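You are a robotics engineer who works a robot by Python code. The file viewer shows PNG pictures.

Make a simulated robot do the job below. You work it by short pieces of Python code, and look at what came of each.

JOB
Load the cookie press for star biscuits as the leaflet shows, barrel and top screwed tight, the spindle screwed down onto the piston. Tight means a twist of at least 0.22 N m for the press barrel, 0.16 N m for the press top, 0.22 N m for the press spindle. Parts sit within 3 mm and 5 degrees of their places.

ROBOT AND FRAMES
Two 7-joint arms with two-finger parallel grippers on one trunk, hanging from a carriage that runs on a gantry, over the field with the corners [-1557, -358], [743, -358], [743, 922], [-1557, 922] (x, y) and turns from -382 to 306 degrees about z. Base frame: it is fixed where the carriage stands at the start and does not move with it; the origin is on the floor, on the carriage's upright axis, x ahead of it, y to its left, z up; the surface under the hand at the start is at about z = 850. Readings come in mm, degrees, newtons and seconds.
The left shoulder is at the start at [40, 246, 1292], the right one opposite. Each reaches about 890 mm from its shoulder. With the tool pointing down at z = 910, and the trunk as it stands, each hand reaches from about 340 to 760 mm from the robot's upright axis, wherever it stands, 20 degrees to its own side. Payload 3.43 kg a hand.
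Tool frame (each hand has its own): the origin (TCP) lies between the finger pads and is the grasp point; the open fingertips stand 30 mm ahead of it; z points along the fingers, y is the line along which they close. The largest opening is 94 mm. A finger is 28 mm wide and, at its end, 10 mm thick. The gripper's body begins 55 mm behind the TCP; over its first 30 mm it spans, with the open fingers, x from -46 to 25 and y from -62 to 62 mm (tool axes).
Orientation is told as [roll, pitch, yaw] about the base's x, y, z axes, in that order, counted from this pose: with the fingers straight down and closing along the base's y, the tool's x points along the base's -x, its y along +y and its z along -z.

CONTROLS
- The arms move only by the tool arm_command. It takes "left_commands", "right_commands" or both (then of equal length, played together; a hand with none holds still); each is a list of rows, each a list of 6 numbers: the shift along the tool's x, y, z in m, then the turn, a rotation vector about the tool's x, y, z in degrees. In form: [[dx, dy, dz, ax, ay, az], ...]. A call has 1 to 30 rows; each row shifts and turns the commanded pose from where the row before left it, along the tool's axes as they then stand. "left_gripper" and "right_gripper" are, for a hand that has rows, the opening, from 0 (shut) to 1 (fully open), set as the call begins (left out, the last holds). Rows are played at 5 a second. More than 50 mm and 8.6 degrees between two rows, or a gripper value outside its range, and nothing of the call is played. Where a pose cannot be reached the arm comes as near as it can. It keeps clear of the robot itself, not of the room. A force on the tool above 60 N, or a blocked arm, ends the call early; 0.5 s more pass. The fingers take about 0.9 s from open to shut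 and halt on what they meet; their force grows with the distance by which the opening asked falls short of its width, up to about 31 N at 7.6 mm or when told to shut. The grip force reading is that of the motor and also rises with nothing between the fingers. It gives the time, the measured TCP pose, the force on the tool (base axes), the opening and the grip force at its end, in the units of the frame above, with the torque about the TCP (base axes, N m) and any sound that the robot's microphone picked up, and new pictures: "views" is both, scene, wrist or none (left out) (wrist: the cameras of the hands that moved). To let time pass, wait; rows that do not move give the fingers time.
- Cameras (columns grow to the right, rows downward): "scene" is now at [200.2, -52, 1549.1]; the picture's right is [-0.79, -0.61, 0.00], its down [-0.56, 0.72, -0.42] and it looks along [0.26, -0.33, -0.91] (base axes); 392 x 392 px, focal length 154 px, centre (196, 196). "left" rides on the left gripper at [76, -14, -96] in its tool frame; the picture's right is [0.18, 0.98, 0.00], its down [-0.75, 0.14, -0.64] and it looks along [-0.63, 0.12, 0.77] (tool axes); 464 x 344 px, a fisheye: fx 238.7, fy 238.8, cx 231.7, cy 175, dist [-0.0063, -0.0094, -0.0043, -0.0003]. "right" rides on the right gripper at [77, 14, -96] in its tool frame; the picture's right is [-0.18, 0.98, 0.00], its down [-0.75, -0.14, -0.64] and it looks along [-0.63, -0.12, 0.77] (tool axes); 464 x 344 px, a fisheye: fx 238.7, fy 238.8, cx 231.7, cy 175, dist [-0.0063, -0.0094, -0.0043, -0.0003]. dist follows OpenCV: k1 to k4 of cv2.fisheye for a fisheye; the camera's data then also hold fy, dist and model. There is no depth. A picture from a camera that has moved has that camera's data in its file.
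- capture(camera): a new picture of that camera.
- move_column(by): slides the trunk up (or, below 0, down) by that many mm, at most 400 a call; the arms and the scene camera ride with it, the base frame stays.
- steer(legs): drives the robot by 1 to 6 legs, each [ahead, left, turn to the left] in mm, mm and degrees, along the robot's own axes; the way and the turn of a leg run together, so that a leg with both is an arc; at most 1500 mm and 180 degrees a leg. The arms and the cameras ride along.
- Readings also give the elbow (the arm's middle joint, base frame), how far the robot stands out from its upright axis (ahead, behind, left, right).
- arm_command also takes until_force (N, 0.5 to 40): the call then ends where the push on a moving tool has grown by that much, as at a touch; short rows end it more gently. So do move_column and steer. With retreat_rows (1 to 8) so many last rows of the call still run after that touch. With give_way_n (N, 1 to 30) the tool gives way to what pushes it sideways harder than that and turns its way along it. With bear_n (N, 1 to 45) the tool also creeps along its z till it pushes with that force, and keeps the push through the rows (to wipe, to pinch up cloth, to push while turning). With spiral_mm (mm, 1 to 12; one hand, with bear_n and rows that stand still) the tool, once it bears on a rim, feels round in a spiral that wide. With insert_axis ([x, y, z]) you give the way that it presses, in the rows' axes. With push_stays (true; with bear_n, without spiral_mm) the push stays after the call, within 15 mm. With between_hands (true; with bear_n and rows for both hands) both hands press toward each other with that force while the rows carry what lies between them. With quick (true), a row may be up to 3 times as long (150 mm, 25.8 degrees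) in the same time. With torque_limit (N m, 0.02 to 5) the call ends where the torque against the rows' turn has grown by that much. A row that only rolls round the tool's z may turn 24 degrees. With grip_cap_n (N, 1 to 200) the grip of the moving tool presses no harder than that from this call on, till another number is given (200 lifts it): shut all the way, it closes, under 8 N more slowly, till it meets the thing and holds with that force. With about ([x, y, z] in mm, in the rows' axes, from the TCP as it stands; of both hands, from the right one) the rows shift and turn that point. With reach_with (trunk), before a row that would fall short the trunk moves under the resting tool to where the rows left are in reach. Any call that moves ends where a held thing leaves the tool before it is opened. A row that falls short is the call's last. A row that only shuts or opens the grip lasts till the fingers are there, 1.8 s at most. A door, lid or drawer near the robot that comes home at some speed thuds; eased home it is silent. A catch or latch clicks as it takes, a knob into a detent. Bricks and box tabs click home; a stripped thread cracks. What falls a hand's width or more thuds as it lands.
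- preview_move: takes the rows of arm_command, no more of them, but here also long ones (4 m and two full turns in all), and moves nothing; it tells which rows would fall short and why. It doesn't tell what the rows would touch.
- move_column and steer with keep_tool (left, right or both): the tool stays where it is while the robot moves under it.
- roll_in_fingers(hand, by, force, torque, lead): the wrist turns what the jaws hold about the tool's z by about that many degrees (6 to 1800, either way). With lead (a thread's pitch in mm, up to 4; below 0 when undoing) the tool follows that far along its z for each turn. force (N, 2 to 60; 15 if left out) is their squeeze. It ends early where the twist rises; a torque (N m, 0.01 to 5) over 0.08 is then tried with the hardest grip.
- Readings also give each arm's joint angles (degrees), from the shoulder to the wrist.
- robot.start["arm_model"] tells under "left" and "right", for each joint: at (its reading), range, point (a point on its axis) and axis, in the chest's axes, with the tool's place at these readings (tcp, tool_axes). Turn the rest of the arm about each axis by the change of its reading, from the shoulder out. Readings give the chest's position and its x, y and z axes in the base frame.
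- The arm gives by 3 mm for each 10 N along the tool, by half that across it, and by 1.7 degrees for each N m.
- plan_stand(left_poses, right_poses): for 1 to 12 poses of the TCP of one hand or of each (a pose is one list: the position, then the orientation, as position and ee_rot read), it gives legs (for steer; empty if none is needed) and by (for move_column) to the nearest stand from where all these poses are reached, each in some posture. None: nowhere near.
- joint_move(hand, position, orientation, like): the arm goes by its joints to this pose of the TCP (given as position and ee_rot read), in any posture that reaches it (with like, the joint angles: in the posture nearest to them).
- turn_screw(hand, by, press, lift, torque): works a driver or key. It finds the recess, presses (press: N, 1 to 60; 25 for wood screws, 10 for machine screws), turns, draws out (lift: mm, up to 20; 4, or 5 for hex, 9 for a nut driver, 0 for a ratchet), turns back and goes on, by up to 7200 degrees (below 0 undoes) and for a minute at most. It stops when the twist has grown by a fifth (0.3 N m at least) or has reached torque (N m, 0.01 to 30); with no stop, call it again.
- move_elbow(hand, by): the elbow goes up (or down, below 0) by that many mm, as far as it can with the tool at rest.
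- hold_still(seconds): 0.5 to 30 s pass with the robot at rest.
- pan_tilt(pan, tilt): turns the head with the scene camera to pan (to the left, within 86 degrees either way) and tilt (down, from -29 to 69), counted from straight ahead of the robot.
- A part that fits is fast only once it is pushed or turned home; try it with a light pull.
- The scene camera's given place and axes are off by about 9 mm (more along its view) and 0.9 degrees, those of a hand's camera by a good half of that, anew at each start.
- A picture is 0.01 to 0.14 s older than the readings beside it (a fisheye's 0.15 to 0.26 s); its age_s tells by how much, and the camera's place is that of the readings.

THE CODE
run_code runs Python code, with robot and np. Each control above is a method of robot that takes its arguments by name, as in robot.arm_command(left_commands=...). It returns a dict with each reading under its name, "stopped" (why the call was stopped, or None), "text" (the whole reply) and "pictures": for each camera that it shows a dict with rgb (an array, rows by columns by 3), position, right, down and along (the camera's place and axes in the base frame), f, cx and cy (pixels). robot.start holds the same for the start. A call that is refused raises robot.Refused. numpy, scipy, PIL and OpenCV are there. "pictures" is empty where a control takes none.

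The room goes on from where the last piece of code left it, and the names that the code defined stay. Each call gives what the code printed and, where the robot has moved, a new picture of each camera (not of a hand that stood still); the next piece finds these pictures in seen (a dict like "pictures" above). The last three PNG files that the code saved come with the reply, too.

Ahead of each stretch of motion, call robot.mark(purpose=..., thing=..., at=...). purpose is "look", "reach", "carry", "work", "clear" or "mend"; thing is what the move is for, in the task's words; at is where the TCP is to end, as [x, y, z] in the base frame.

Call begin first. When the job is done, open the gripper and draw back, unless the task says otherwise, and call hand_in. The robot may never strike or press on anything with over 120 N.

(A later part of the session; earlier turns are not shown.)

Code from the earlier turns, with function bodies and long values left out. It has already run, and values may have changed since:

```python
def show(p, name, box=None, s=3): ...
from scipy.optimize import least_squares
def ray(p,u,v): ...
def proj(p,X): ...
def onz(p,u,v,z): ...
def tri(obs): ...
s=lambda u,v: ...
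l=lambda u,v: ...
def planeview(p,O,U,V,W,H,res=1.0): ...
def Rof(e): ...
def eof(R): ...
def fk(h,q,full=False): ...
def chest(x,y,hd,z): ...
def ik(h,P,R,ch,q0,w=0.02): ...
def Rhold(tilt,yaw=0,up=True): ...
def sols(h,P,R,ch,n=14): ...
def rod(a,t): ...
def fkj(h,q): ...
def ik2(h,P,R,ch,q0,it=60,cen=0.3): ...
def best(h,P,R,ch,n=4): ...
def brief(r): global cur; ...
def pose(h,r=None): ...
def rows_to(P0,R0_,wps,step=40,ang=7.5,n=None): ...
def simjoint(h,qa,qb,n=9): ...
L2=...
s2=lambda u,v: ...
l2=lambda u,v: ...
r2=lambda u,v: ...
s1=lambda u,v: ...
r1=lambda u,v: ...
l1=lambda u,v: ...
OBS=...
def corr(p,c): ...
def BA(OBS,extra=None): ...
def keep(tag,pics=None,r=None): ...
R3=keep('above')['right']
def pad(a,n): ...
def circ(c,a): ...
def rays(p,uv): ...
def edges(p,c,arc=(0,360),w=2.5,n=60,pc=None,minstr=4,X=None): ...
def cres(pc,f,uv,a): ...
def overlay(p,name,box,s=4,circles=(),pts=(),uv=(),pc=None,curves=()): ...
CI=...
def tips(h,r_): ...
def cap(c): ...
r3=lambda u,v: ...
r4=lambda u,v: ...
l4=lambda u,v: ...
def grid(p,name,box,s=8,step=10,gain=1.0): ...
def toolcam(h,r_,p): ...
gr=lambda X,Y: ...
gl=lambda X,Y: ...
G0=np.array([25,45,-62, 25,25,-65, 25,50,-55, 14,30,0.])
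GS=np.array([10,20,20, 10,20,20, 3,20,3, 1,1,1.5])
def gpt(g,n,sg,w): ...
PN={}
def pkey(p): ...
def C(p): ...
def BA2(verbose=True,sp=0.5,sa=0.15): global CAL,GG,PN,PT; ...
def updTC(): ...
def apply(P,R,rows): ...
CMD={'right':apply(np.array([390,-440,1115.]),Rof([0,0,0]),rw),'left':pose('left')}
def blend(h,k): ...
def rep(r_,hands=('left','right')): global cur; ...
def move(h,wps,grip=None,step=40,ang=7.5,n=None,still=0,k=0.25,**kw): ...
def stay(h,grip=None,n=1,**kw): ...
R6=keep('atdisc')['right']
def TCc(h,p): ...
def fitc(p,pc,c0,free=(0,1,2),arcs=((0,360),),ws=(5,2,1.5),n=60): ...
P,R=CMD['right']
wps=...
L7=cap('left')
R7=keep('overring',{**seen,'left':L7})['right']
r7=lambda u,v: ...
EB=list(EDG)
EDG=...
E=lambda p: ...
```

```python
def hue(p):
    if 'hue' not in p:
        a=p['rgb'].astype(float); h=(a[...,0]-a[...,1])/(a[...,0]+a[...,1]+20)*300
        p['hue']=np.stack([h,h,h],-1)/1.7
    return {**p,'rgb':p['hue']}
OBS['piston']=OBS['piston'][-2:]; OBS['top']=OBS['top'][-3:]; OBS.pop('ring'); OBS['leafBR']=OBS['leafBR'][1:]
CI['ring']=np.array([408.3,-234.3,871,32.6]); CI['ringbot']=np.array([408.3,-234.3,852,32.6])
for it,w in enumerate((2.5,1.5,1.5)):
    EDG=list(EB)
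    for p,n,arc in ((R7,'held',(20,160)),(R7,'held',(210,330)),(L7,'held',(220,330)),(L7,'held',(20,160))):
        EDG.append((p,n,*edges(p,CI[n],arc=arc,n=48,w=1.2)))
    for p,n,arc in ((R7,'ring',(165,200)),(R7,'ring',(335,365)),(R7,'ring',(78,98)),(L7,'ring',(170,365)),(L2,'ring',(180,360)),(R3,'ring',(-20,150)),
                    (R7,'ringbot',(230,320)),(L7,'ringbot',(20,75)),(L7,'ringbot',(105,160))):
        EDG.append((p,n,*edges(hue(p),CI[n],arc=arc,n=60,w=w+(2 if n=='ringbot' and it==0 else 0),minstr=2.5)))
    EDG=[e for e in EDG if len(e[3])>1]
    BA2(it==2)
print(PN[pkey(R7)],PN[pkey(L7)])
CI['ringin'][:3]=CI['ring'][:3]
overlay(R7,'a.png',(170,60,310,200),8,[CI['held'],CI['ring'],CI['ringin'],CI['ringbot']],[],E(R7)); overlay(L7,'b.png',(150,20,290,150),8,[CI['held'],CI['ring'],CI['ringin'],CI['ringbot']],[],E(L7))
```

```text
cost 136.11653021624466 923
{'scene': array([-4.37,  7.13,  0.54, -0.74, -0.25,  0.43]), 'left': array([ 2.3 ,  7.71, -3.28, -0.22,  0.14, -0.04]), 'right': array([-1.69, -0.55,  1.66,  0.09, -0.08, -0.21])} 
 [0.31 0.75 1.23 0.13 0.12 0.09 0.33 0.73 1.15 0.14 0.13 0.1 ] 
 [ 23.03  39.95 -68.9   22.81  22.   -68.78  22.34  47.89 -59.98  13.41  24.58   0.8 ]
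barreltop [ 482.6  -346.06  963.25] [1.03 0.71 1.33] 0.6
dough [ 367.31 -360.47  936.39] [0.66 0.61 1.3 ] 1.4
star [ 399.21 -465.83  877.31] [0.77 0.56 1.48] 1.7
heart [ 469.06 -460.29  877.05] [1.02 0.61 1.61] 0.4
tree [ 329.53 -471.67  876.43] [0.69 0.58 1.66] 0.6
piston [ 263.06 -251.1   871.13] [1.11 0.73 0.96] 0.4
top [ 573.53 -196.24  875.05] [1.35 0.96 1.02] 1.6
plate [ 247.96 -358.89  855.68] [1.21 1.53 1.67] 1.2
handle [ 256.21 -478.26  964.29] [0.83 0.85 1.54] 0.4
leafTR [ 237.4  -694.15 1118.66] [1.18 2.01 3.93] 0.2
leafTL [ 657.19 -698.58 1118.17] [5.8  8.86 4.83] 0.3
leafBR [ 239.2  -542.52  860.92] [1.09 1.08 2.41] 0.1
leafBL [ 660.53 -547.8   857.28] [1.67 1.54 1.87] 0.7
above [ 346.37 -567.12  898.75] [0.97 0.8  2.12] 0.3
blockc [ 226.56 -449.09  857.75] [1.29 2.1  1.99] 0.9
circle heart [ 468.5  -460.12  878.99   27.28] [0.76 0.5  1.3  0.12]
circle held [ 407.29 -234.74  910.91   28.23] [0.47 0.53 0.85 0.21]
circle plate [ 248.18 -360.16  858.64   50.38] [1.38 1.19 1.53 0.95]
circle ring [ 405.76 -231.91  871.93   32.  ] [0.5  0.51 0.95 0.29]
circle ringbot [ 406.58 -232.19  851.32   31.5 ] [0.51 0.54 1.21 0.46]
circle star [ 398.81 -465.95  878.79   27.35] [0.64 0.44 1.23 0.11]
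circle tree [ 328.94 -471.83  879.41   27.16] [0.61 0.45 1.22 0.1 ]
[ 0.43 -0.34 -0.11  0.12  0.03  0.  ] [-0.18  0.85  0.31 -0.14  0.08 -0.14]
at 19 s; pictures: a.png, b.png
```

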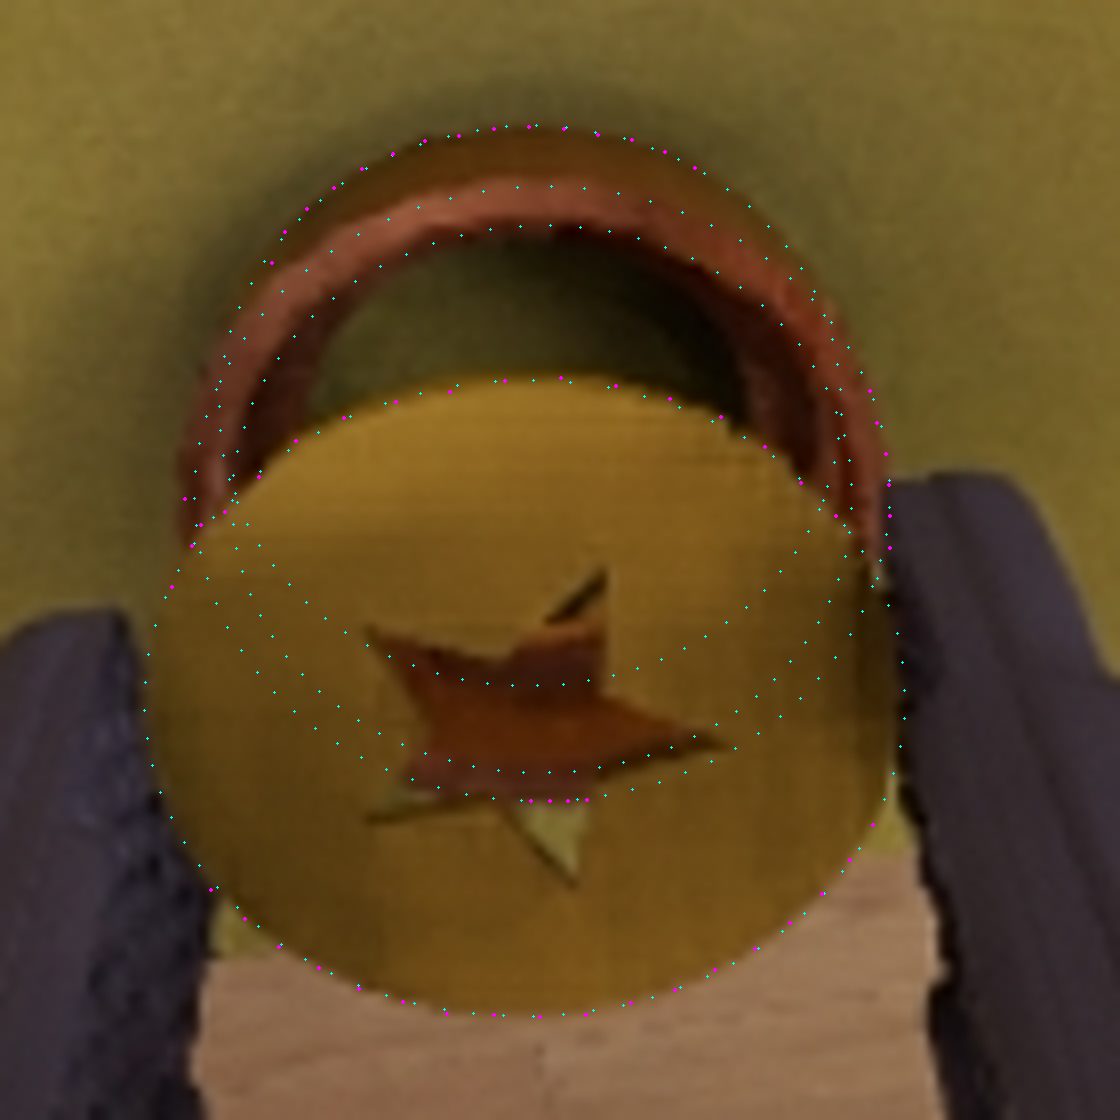

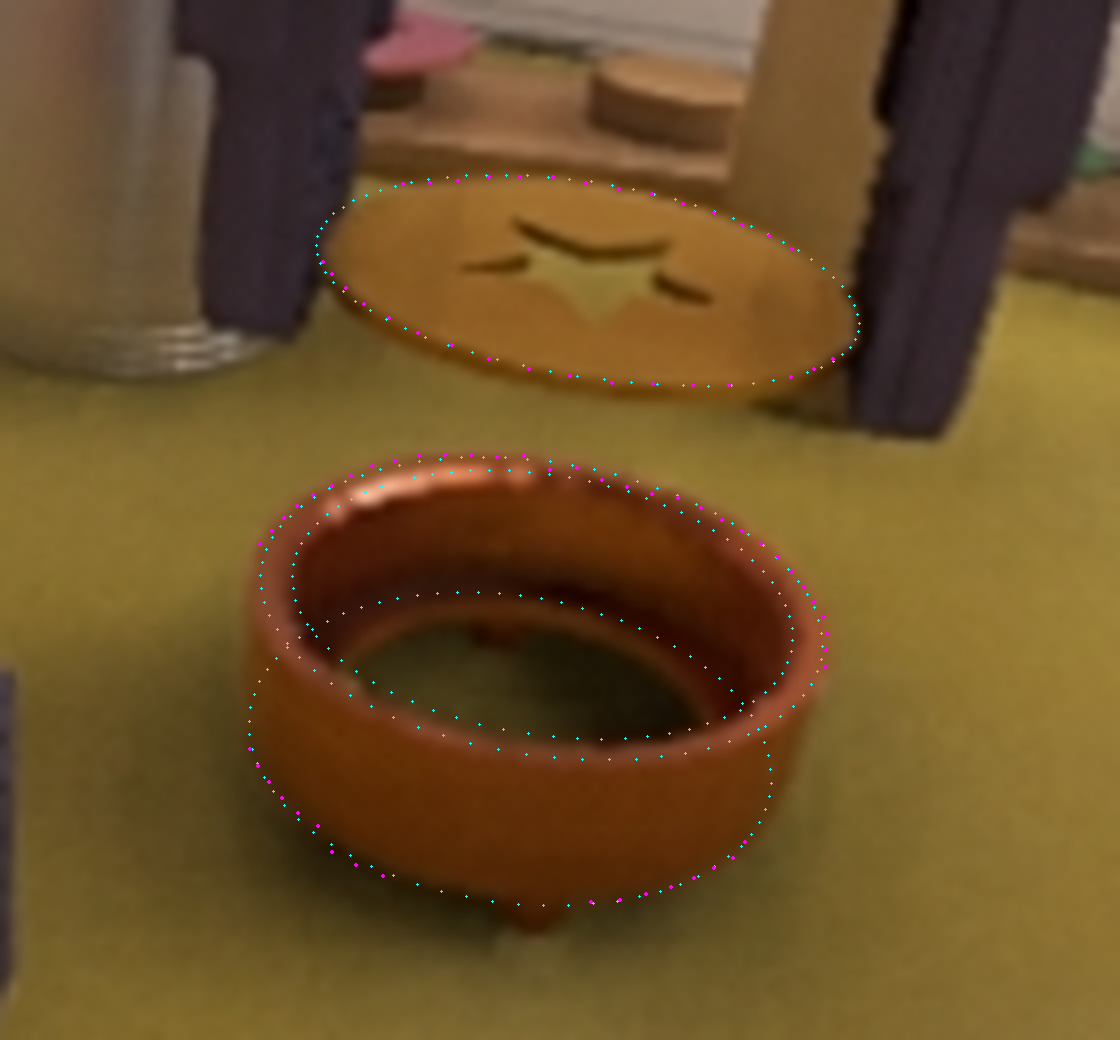

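```python
GS[10]=0.5; G0[10]=29.3
EDG=list(EB); BA2(1)
def fitm(p,pc,parts,x0,free,ws=(4,2,1.5),n=72,verbose=True):
    # parts: (image, dz, radius or None, arc); x=(cx,cy,cz,r)
    x=np.array(x0,float); free=list(free)
    cof=lambda x,dz,dr:np.array([x[0],x[1],x[2]+dz,x[3]+dr])
    for w in ws:
        es=[edges(im,cof(x,dz,dr),arc=a,w=w,n=n,pc=pc,minstr=2.5) for im,dz,dr,a in parts]
        def f(y):
            xx=x.copy(); xx[free]=y
            return np.concatenate([cres(pc,lambda a:circ(cof(xx,pt[1],pt[2]),a),*e) for e,pt in zip(es,parts) if len(e[1])])
        o=least_squares(f,x[free],loss='soft_l1',f_scale=0.4); x[free]=o.x
    if verbose: print('  fit',x,'n',len(o.fun),'med',np.median(np.abs(o.fun)).round(2))
    return x,np.concatenate([e[0] for e in es])
ims=[]
for p,dparts,rparts in ((R7,[(R7,0,0,(15,165)),(R7,-2,0,(215,330))],[(hue(R7),0,0,(-20,25)),(hue(R7),0,0,(175,205)),(hue(R7),0,0,(78,98)),(hue(R7),-18,0,(235,320))]),
                        (L7,[(hue(L7),0,0,(225,330)),(L7,-2,0,(15,165))],[(hue(L7),0,0,(170,372)),(hue(L7),-18,0,(15,70)),(hue(L7),-18,0,(110,160))])):
    pc=C(p)
    dsk,u1=fitm(p,pc,dparts,[407.6,-235.5,910.5,27.3],(0,1,2),ws=(2,1.5))
    rg_,u2=fitm(p,pc,rparts,[408,-234,871,33],(0,1,2),ws=(4,2.5,1.5))
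    print('ring-disc',rg_[:3]-dsk[:3])
    ims.append(overlay(p,'a.png' if p is R7 else 'b.png',(170,60,310,200) if p is R7 else (150,20,290,150),8,[dsk,rg_,rg_-[0,0,18,0]],[],np.r_[u1,u2]))
```

```text
cost 67.90978588608925 725
{'scene': array([-4.65,  8.4 ,  5.2 , -0.74, -0.22,  0.48]), 'left': array([ 2.73,  4.44,  0.19, -0.4 , -0.04,  0.04]), 'right': array([-1.87, -3.65,  5.16, -0.04, -0.07, -0.25])} 
 [0.31 0.56 1.33 0.14 0.12 0.09 0.35 0.52 1.26 0.14 0.14 0.11] 
 [ 23.69  39.55 -64.61  23.58  21.73 -64.56  23.02  47.38 -55.81  13.42  28.85   0.74]
barreltop [ 482.33 -346.72  958.51] [1.11 0.75 1.36] 0.6
dough [ 366.9  -361.6   932.31] [0.72 0.62 1.24] 0.9
star [ 399.17 -466.61  872.75] [0.85 0.62 1.54] 1.2
heart [ 469.04 -460.99  872.42] [1.07 0.66 1.63] 0.4
tree [ 329.61 -472.63  871.22] [0.78 0.64 1.71] 0.6
piston [ 265.48 -251.    869.52] [1.39 0.91 0.99] 0.8
top [ 571.01 -198.28  874.77] [1.29 0.9  1.03] 0.8
plate [ 248.91 -358.59  852.7 ] [1.26 1.54 1.66] 0.8
handle [ 256.18 -478.99  959.14] [0.89 0.88 1.56] 0.3
leafTR [ 237.41 -694.76 1114.07] [1.22 2.07 4.  ] 0.2
leafTL [ 656.03 -697.59 1114.91] [5.89 9.03 4.92] 0.4
leafBR [ 239.24 -543.47  855.53] [1.15 1.12 2.51] 0.2
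leafBL [ 658.79 -548.3   854.2 ] [1.8  1.59 1.91] 0.8
above [ 346.5  -567.99  893.84] [1.02 0.84 2.17] 0.2
blockc [ 226.89 -449.31  853.43] [1.36 2.19 2.  ] 0.9
circle heart [ 468.63 -460.82  874.1    27.31] [0.84 0.56 1.36 0.12]
circle plate [ 249.24 -359.52  855.46   49.85] [1.44 1.23 1.55 0.93]
circle star [ 398.93 -466.76  873.86   27.39] [0.74 0.51 1.29 0.11]
circle tree [ 329.02 -472.75  874.28   27.21] [0.71 0.52 1.29 0.11]
  fit [ 407.98 -236.05  910.91   27.3 ] n 53 med 0.25
  fit [ 407.72 -229.93  865.95   33.  ] n 30 med 0.18
ring-disc [ -0.25   6.12 -44.96]
  fit [ 405.97 -226.28  915.39   27.3 ] n 17 med 0.41
  fit [ 406.42 -238.03  870.9    33.  ] n 61 med 0.25
ring-disc [  0.45 -11.75 -44.49]
at 19 s; pictures: a.png, b.png
```

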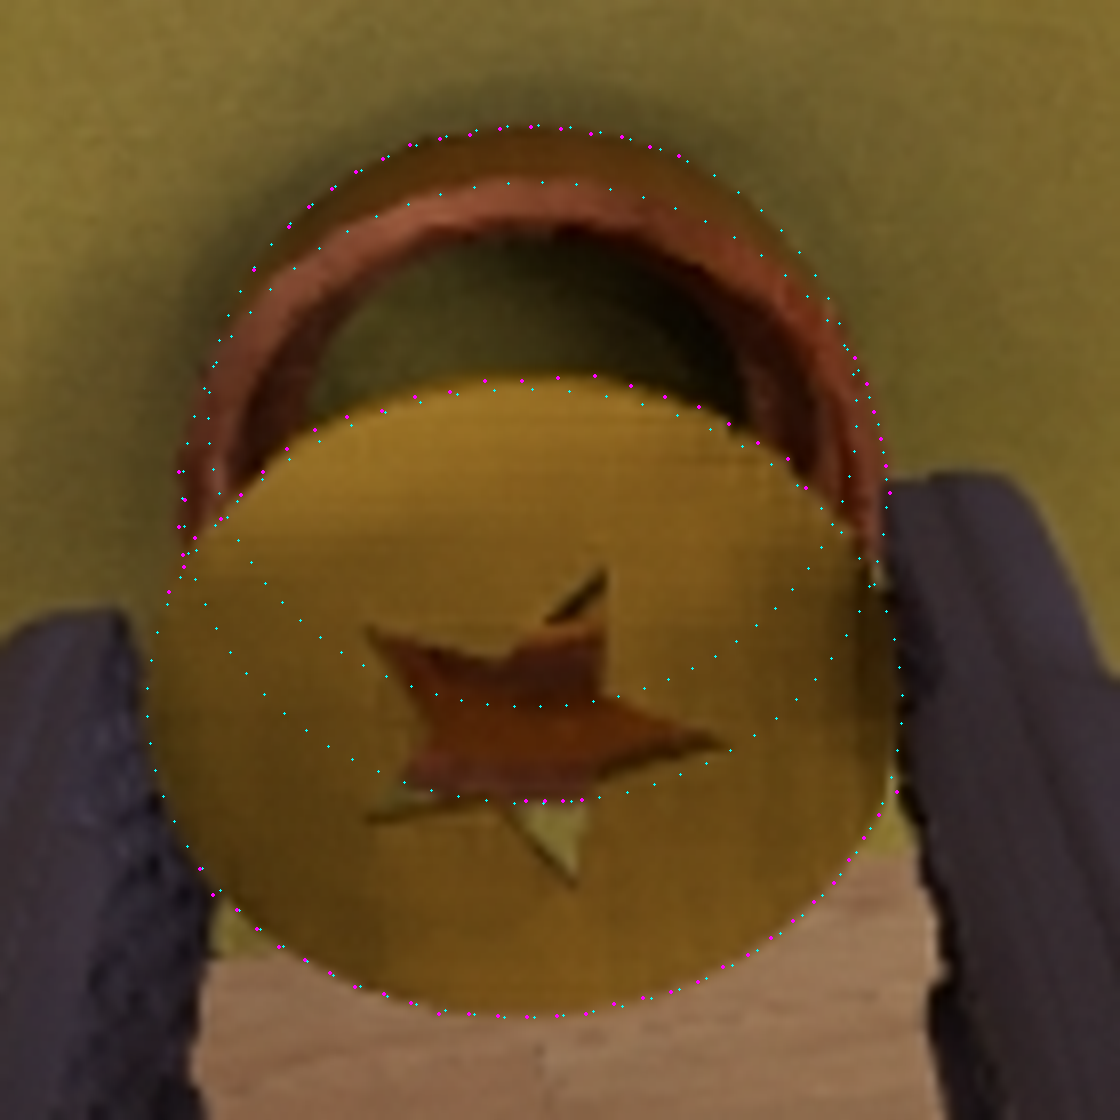

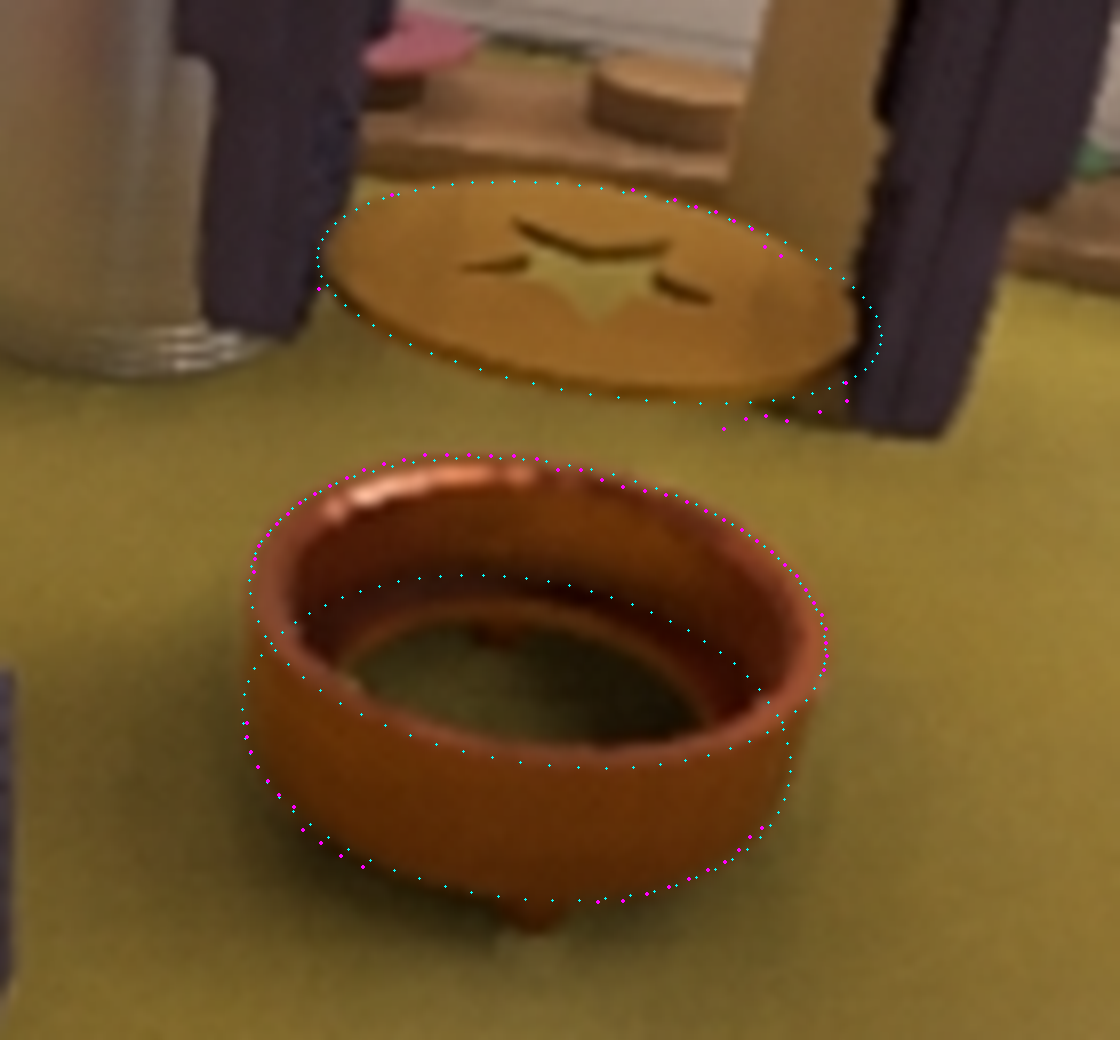

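```python
sR=np.array([(607,565),(727,745),(577,886),(365,822),(365,626)])/8-.5+[170,60]
sL=np.array([(670,243),(714,299),(597,324),(460,269),(514,218)])/8-.5+[150,20]
pR,pL=C(R7),C(L7)
eD=[(0,edges(R7,[407.98,-236.05,910.91,27.3],arc=(15,165),w=1.5,n=72,pc=pR)),(-2,edges(R7,[407.98,-236.05,908.91,27.3],arc=(215,330),w=1.5,n=72,pc=pR))]
cR=np.array([407.72,-229.93,865.95,33]); cL=np.array([406.42,-238.03,870.9,33])
eR=[(0,edges(hue(R7),cR,arc=a,w=1.5,n=90,pc=pR,minstr=2.5)) for a in((-10,25),(175,205),(78,98))]+[(1,edges(hue(R7),cR-[0,0,18,0],arc=(235,320),w=1.5,n=90,pc=pR,minstr=2.5))]
eL=[(0,edges(hue(L7),cL,arc=(170,372),w=1.5,n=72,pc=pL,minstr=2.5))]+[(1,edges(hue(L7),cL-[0,0,18,0],arc=a,w=2,n=72,pc=pL,minstr=2.5)) for a in((15,70),(110,160))]
def f(x):
    q=corr(pL,x[:6]); dk=x[6:9]; rg=x[9:13]; hgt=x[13]; S_=np.c_[x[14:24].reshape(5,2),np.full(5,dk[2])]
    res=[x[:3]/5,x[3:6]/0.2,((proj(pR,S_)-sR)/.4).ravel(),((proj(q,S_)-sL)/.4).ravel()]
    for dz,e in eD: res.append(cres(pR,lambda a:circ([*dk[:2],dk[2]+dz,27.3],a),*e)/.5)
    for cam,es in((pR,eR),(q,eL)):
        for b,e in es: res.append(cres(cam,lambda a:circ(rg-[0,0,b*hgt,0],a),*e)/.5)
    return np.concatenate(res)
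x0=np.r_[np.zeros(6),408,-236,911,407.5,-232.5,871,32,18,np.array([onz(pR,*q,911)[:2] for q in sR]).ravel()]
o=least_squares(f,x0,loss='soft_l1'); x=o.x
print(o.cost,len(o.fun),x[:6],'disc',x[6:9],'ring',x[9:14],'star centre',x[14:24].reshape(5,2).mean(0),'offset',x[9:12]-x[6:9])
print(np.sqrt(np.diag(np.linalg.inv(o.jac.T@o.jac)))[:14])
rg=x[9:13]
overlay(R7,'a.png',(170,60,310,200),8,[rg,rg-[0,0,0,4]],pc=pR); overlay(L7,'b.png',(150,20,290,150),8,[rg,rg-[0,0,0,4],[*x[6:9],27.3],rg-[0,0,x[13],0]],pc=corr(pL,x[:6]))
```

```text
48.43179770865305 175 [-1.07 -0.25  2.68 -0.04  0.01  0.01] disc [ 407.98 -236.04  910.9 ] ring [ 407.19 -233.26  872.8    31.67   17.72] star centre [ 407.73 -236.4 ] offset [ -0.78   2.78 -38.1 ]
[0.71 1.1  1.46 0.2  0.18 0.18 0.11 0.17 0.24 0.13 0.32 0.45 0.18 0.54]
at 19 s; pictures: a.png, b.png
```

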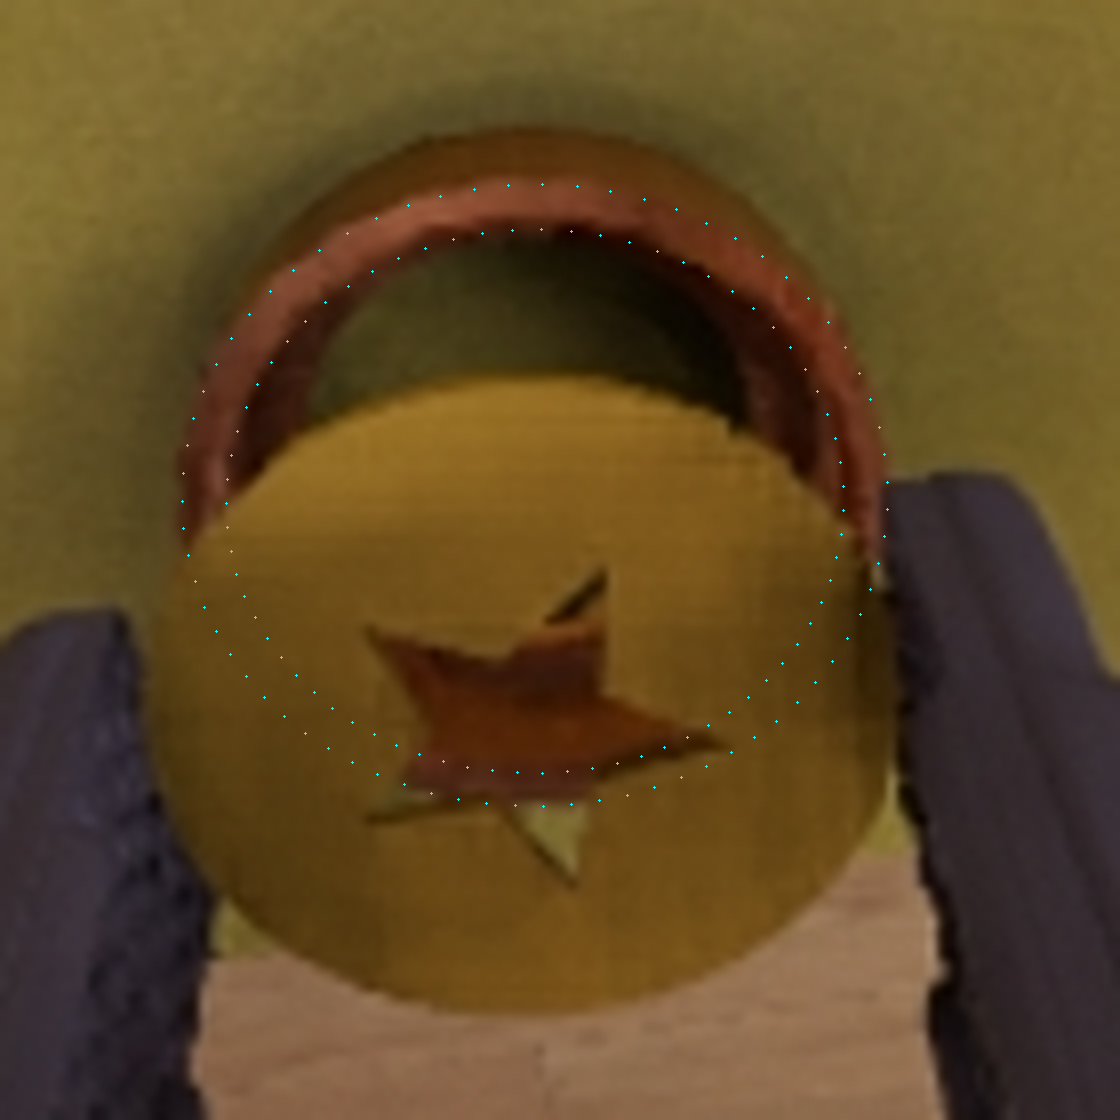

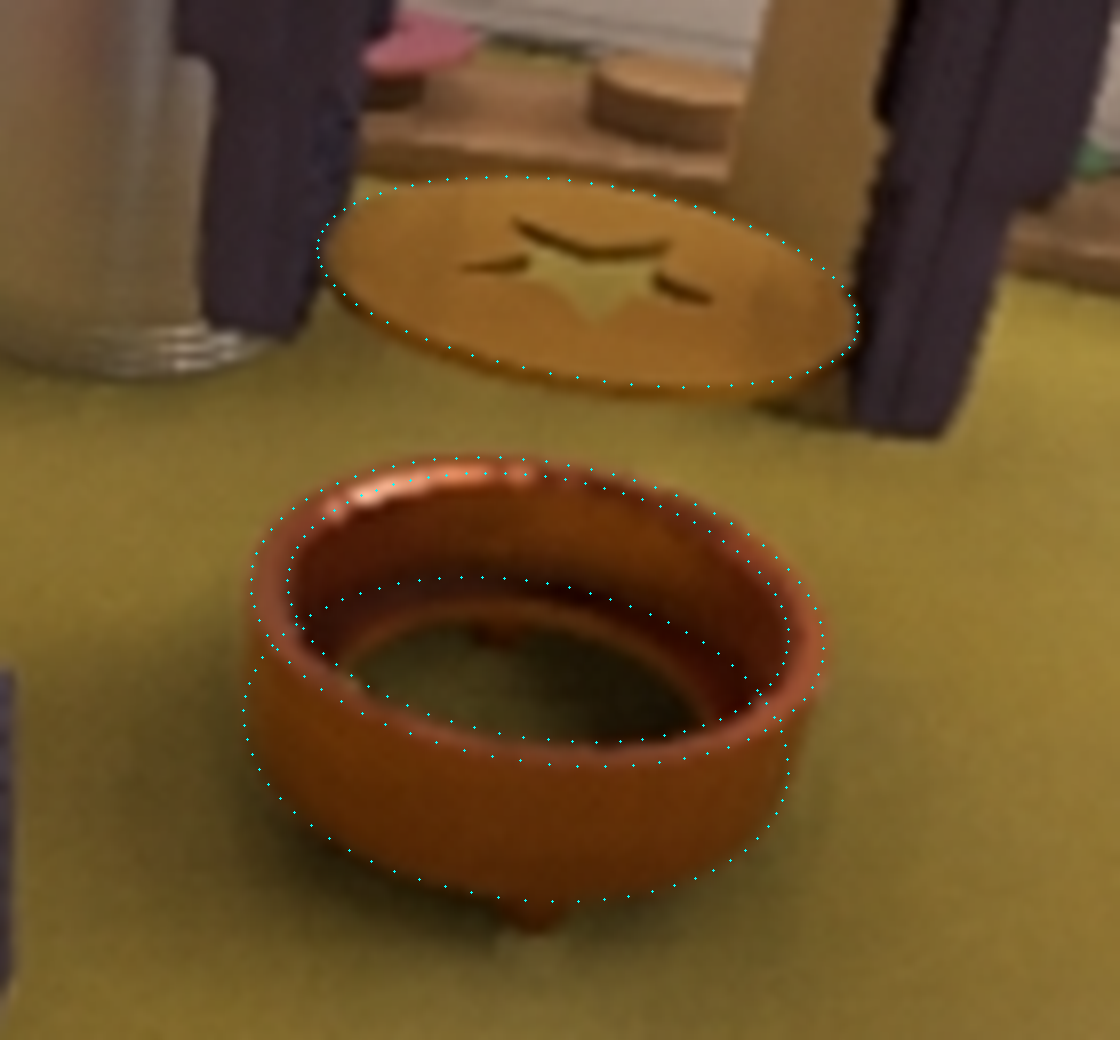

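```python
P,R=CMD['right']
move('right',[(P+[-0.6,2.8,-29],R)],n=[4],k=0)
L8=cap('left'); R8=cap('right'); keep('atring',{'left':L8,'right':R8})
grid(R8,'a.png',(165,80,305,210),8); grid(L8,'b.png',(160,50,280,150),10)
```

```text
t 20.3 stopped: None
  right P [407.5, -232.2, 905.2] rot [0.0, 0.1, 90.1] F [-0.8, -0.7, -1.0] T [0.04, 0.0, 0.03] w 53.0 g 16.5 q [85.0, 23.5, -124.6, 104.1, -55.1, -12.8, 59.7]
  read-cmd [ 0.2   0.37 -0.62] [-0.1  -0.03  0.18]
at 20 s; pictures: scene, right, a.png, b.png
```

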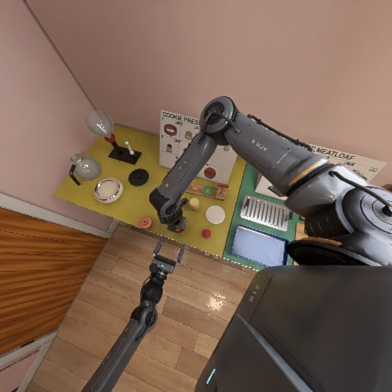

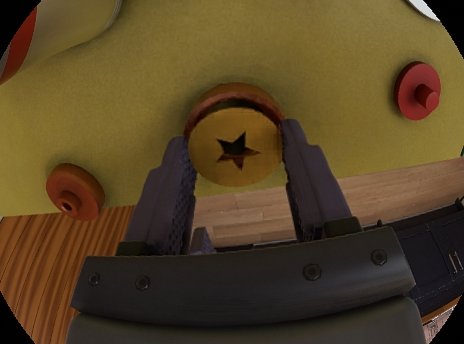

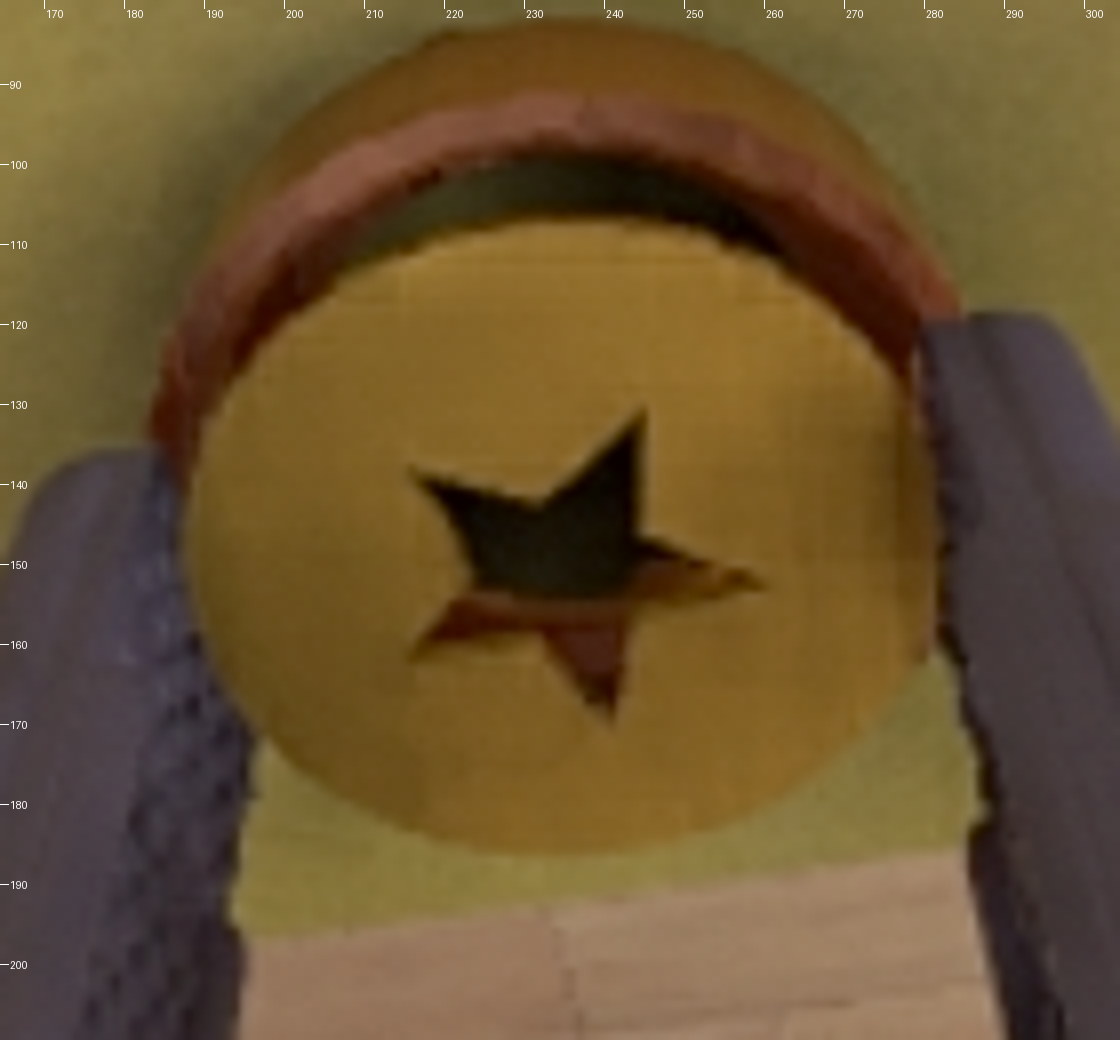

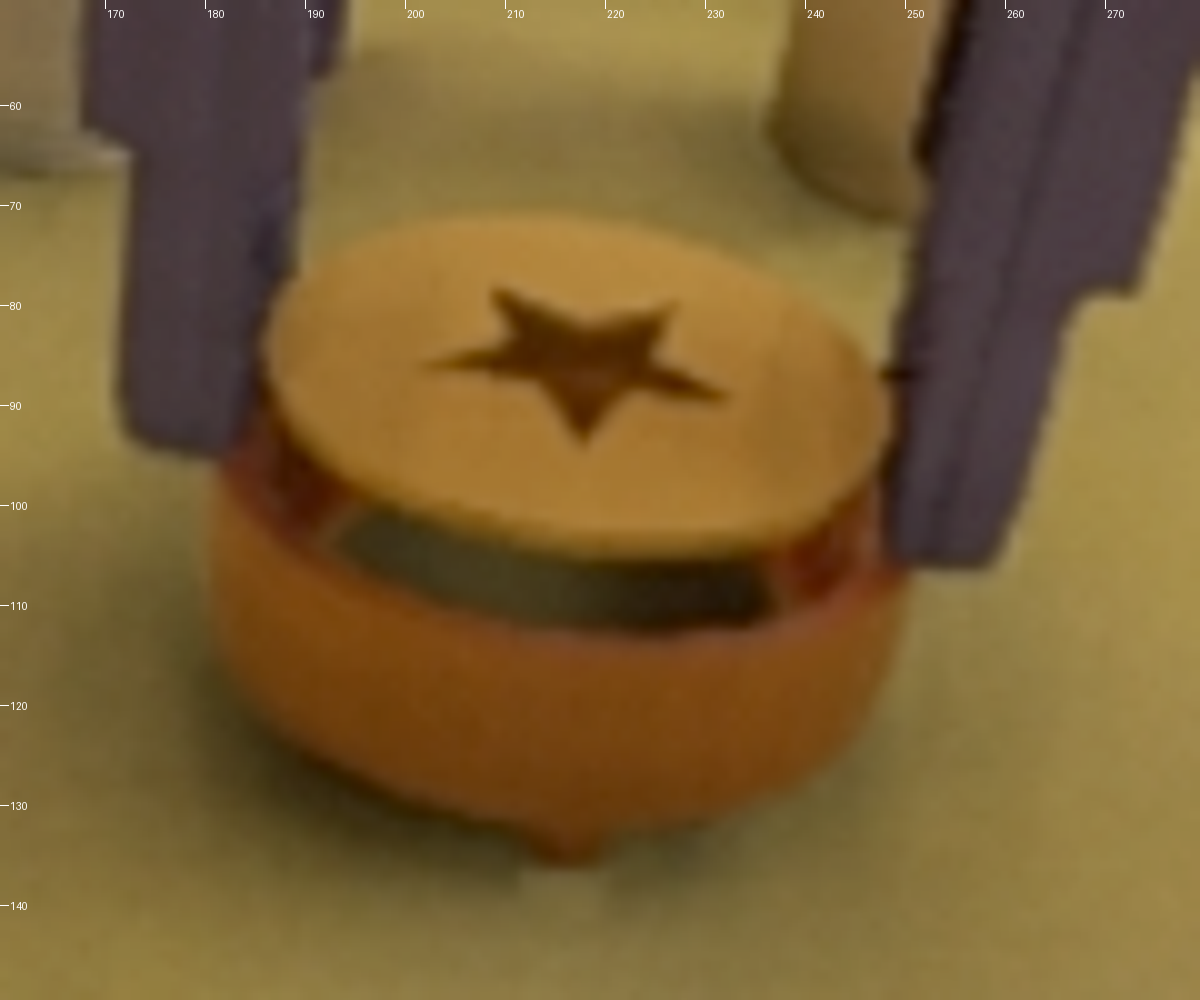

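```python
X7=x.copy()
sL8=np.array([(680,303),(731,398),(583,446),(418,366),(490,286)])/10-.5+[160,50]
dk8=X7[6:9]+[-0.6,2.8,-29]; rg=X7[9:13]; qL=corr(pL,X7[:6])
pR8=dict(pR); pR8['position']=pR['position']+[-0.6,2.8,-29]
eL8=[(0,edges(L8,[*dk8,27.3],arc=(200,340),w=2,n=72,pc=qL)),(-2,edges(L8,[dk8[0],dk8[1],dk8[2]-2,27.3],arc=(30,150),w=1.2,n=72,pc=qL))]
eR8=[(0,edges(hue(R8),rg,arc=a,w=2,n=120,pc=pR8,minstr=2.5)) for a in((200,217),(335,352))]+[(1,edges(hue(R8),rg-[0,0,X7[13],0],arc=(235,320),w=2,n=90,pc=pR8,minstr=2.5))]
eI=[(pR,edges(R7,rg-[0,0,0,4],arc=(250,310),w=1.2,n=90,pc=pR)),(None,edges(R8,rg-[0,0,0,4],arc=(250,310),w=1.5,n=90,pc=pR8)),(pL,edges(L8,rg-[0,0,0,4],arc=(65,125),w=1.5,n=90,pc=qL))]
def f2(y):
    x=y[:24]; d=y[24:27]; q=corr(pL,x[:6]); p8=corr(dict(pR,position=pR['position']+d),np.r_[0,0,0,y[27:30]]); dk=x[6:9]+d; rg=x[9:13]; ri=np.r_[rg[:3],y[30]]
    S_=np.c_[x[14:24].reshape(5,2),np.full(5,x[8])]+d
    res=[f(x),(d-[-0.6,2.8,-29])/0.5,y[27:30]/0.08,((proj(q,S_)-sL8)/.4).ravel()]
    for dz,e in eL8: res.append(cres(q,lambda a:circ([*dk[:2],dk[2]+dz,27.3],a),*e)/.5)
    for b,e in eR8: res.append(cres(p8,lambda a:circ(rg-[0,0,b*x[13],0],a),*e)/.5)
    for cam,(_,e) in zip((pR,p8,q),eI): res.append(cres(cam,lambda a:circ(ri,a),*e)/.5)
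    return np.concatenate(res)
o=least_squares(f2,np.r_[X7,-0.6,2.8,-29,0,0,0,27.8],loss='soft_l1'); y=o.x
print(o.cost,len(o.fun),y[:6],'ring',y[9:14],'d',y[24:31],'offset',y[9:12]-y[6:9]-y[24:27])
p8=corr(dict(pR,position=pR['position']+y[24:27]),np.r_[0,0,0,y[27:30]]); rg=y[9:13]; dk=np.r_[y[6:9]+y[24:27],27.3]
cs=[rg,np.r_[rg[:3],y[30]],dk]
overlay(R8,'a.png',(165,80,305,210),8,cs,uv=np.concatenate([e[1][0] for e in eR8]+[eI[1][1][0]]),pc=p8); overlay(L8,'b.png',(160,50,280,150),10,cs,uv=np.concatenate([e[1][0] for e in eL8]+[eI[2][1][0]]),pc=corr(pL,y[:6]))
```

```text
85.20866600130793 278 [-1.03 -0.4   0.71 -0.38 -0.01 -0.  ] ring [ 407.31 -232.86  872.14   31.95   17.62] d [ -0.01   3.55 -29.51  -0.08   0.04   0.01  28.26] offset [-0.64 -0.43 -9.14]
at 20 s; pictures: a.png, b.png
```

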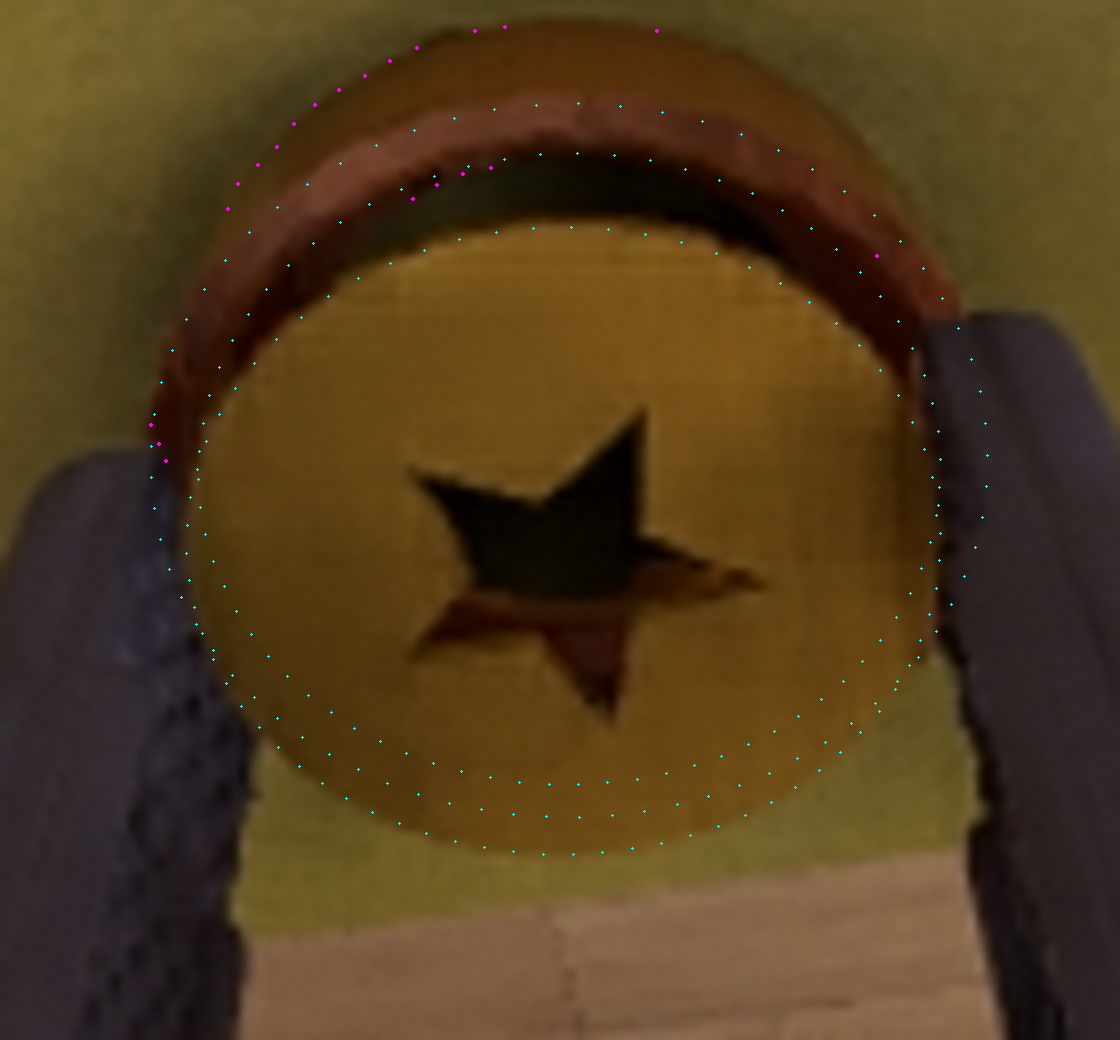

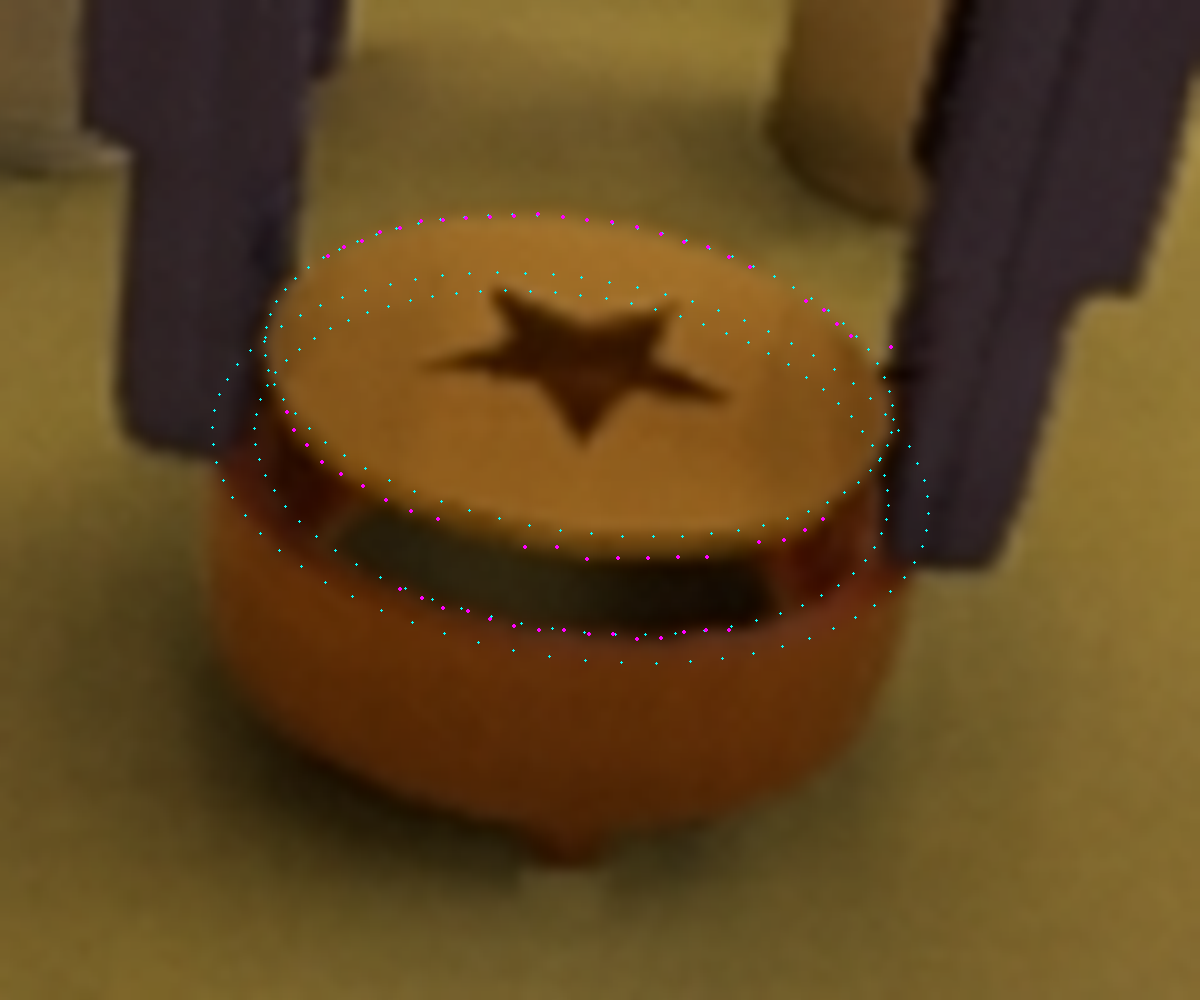

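```python
P,R=CMD['right']
move('right',[(P+[-0.5,-0.6,-1.5],R)],k=0)
robot.mark(purpose='clear',thing='star disc',at=[407,-233,904])
stay('right',grip=0.68,n=2)
L9=cap('left'); R9=cap('right'); keep('discin',{'left':L9,'right':R9})
grid(R9,'a.png',(165,70,305,200),8); grid(L9,'b.png',(160,50,280,150),10)
```

```text
t 20.7 stopped: None
  right P [406.2, -232.2, 904.9] rot [0.1, 0.1, 90.1] F [-0.5, 0.3, -0.3] T [-0.02, 0.0, -0.02] w 53.0 g 16.5 q [84.9, 23.6, -124.7, 104.1, -55.0, -12.9, 59.6]
  read-cmd [-0.6   0.97  0.58] [-0.1   0.07  0.17]
t 21.7 stopped: None
  right P [406.3, -232.1, 904.9] rot [0.1, 0.1, 90.1] F [0.4, 0.1, -0.8] T [0.01, -0.02, -0.03] w 64.2 g 0.0 q [84.9, 23.6, -124.7, 104.1, -55.0, -12.9, 59.6]
  > left_mean force: [-0.09, 0.0, 0.01]
  > right_mean force: [-0.08, 0.05, 0.37]
at 22 s; pictures: scene, right, a.png, b.png
```

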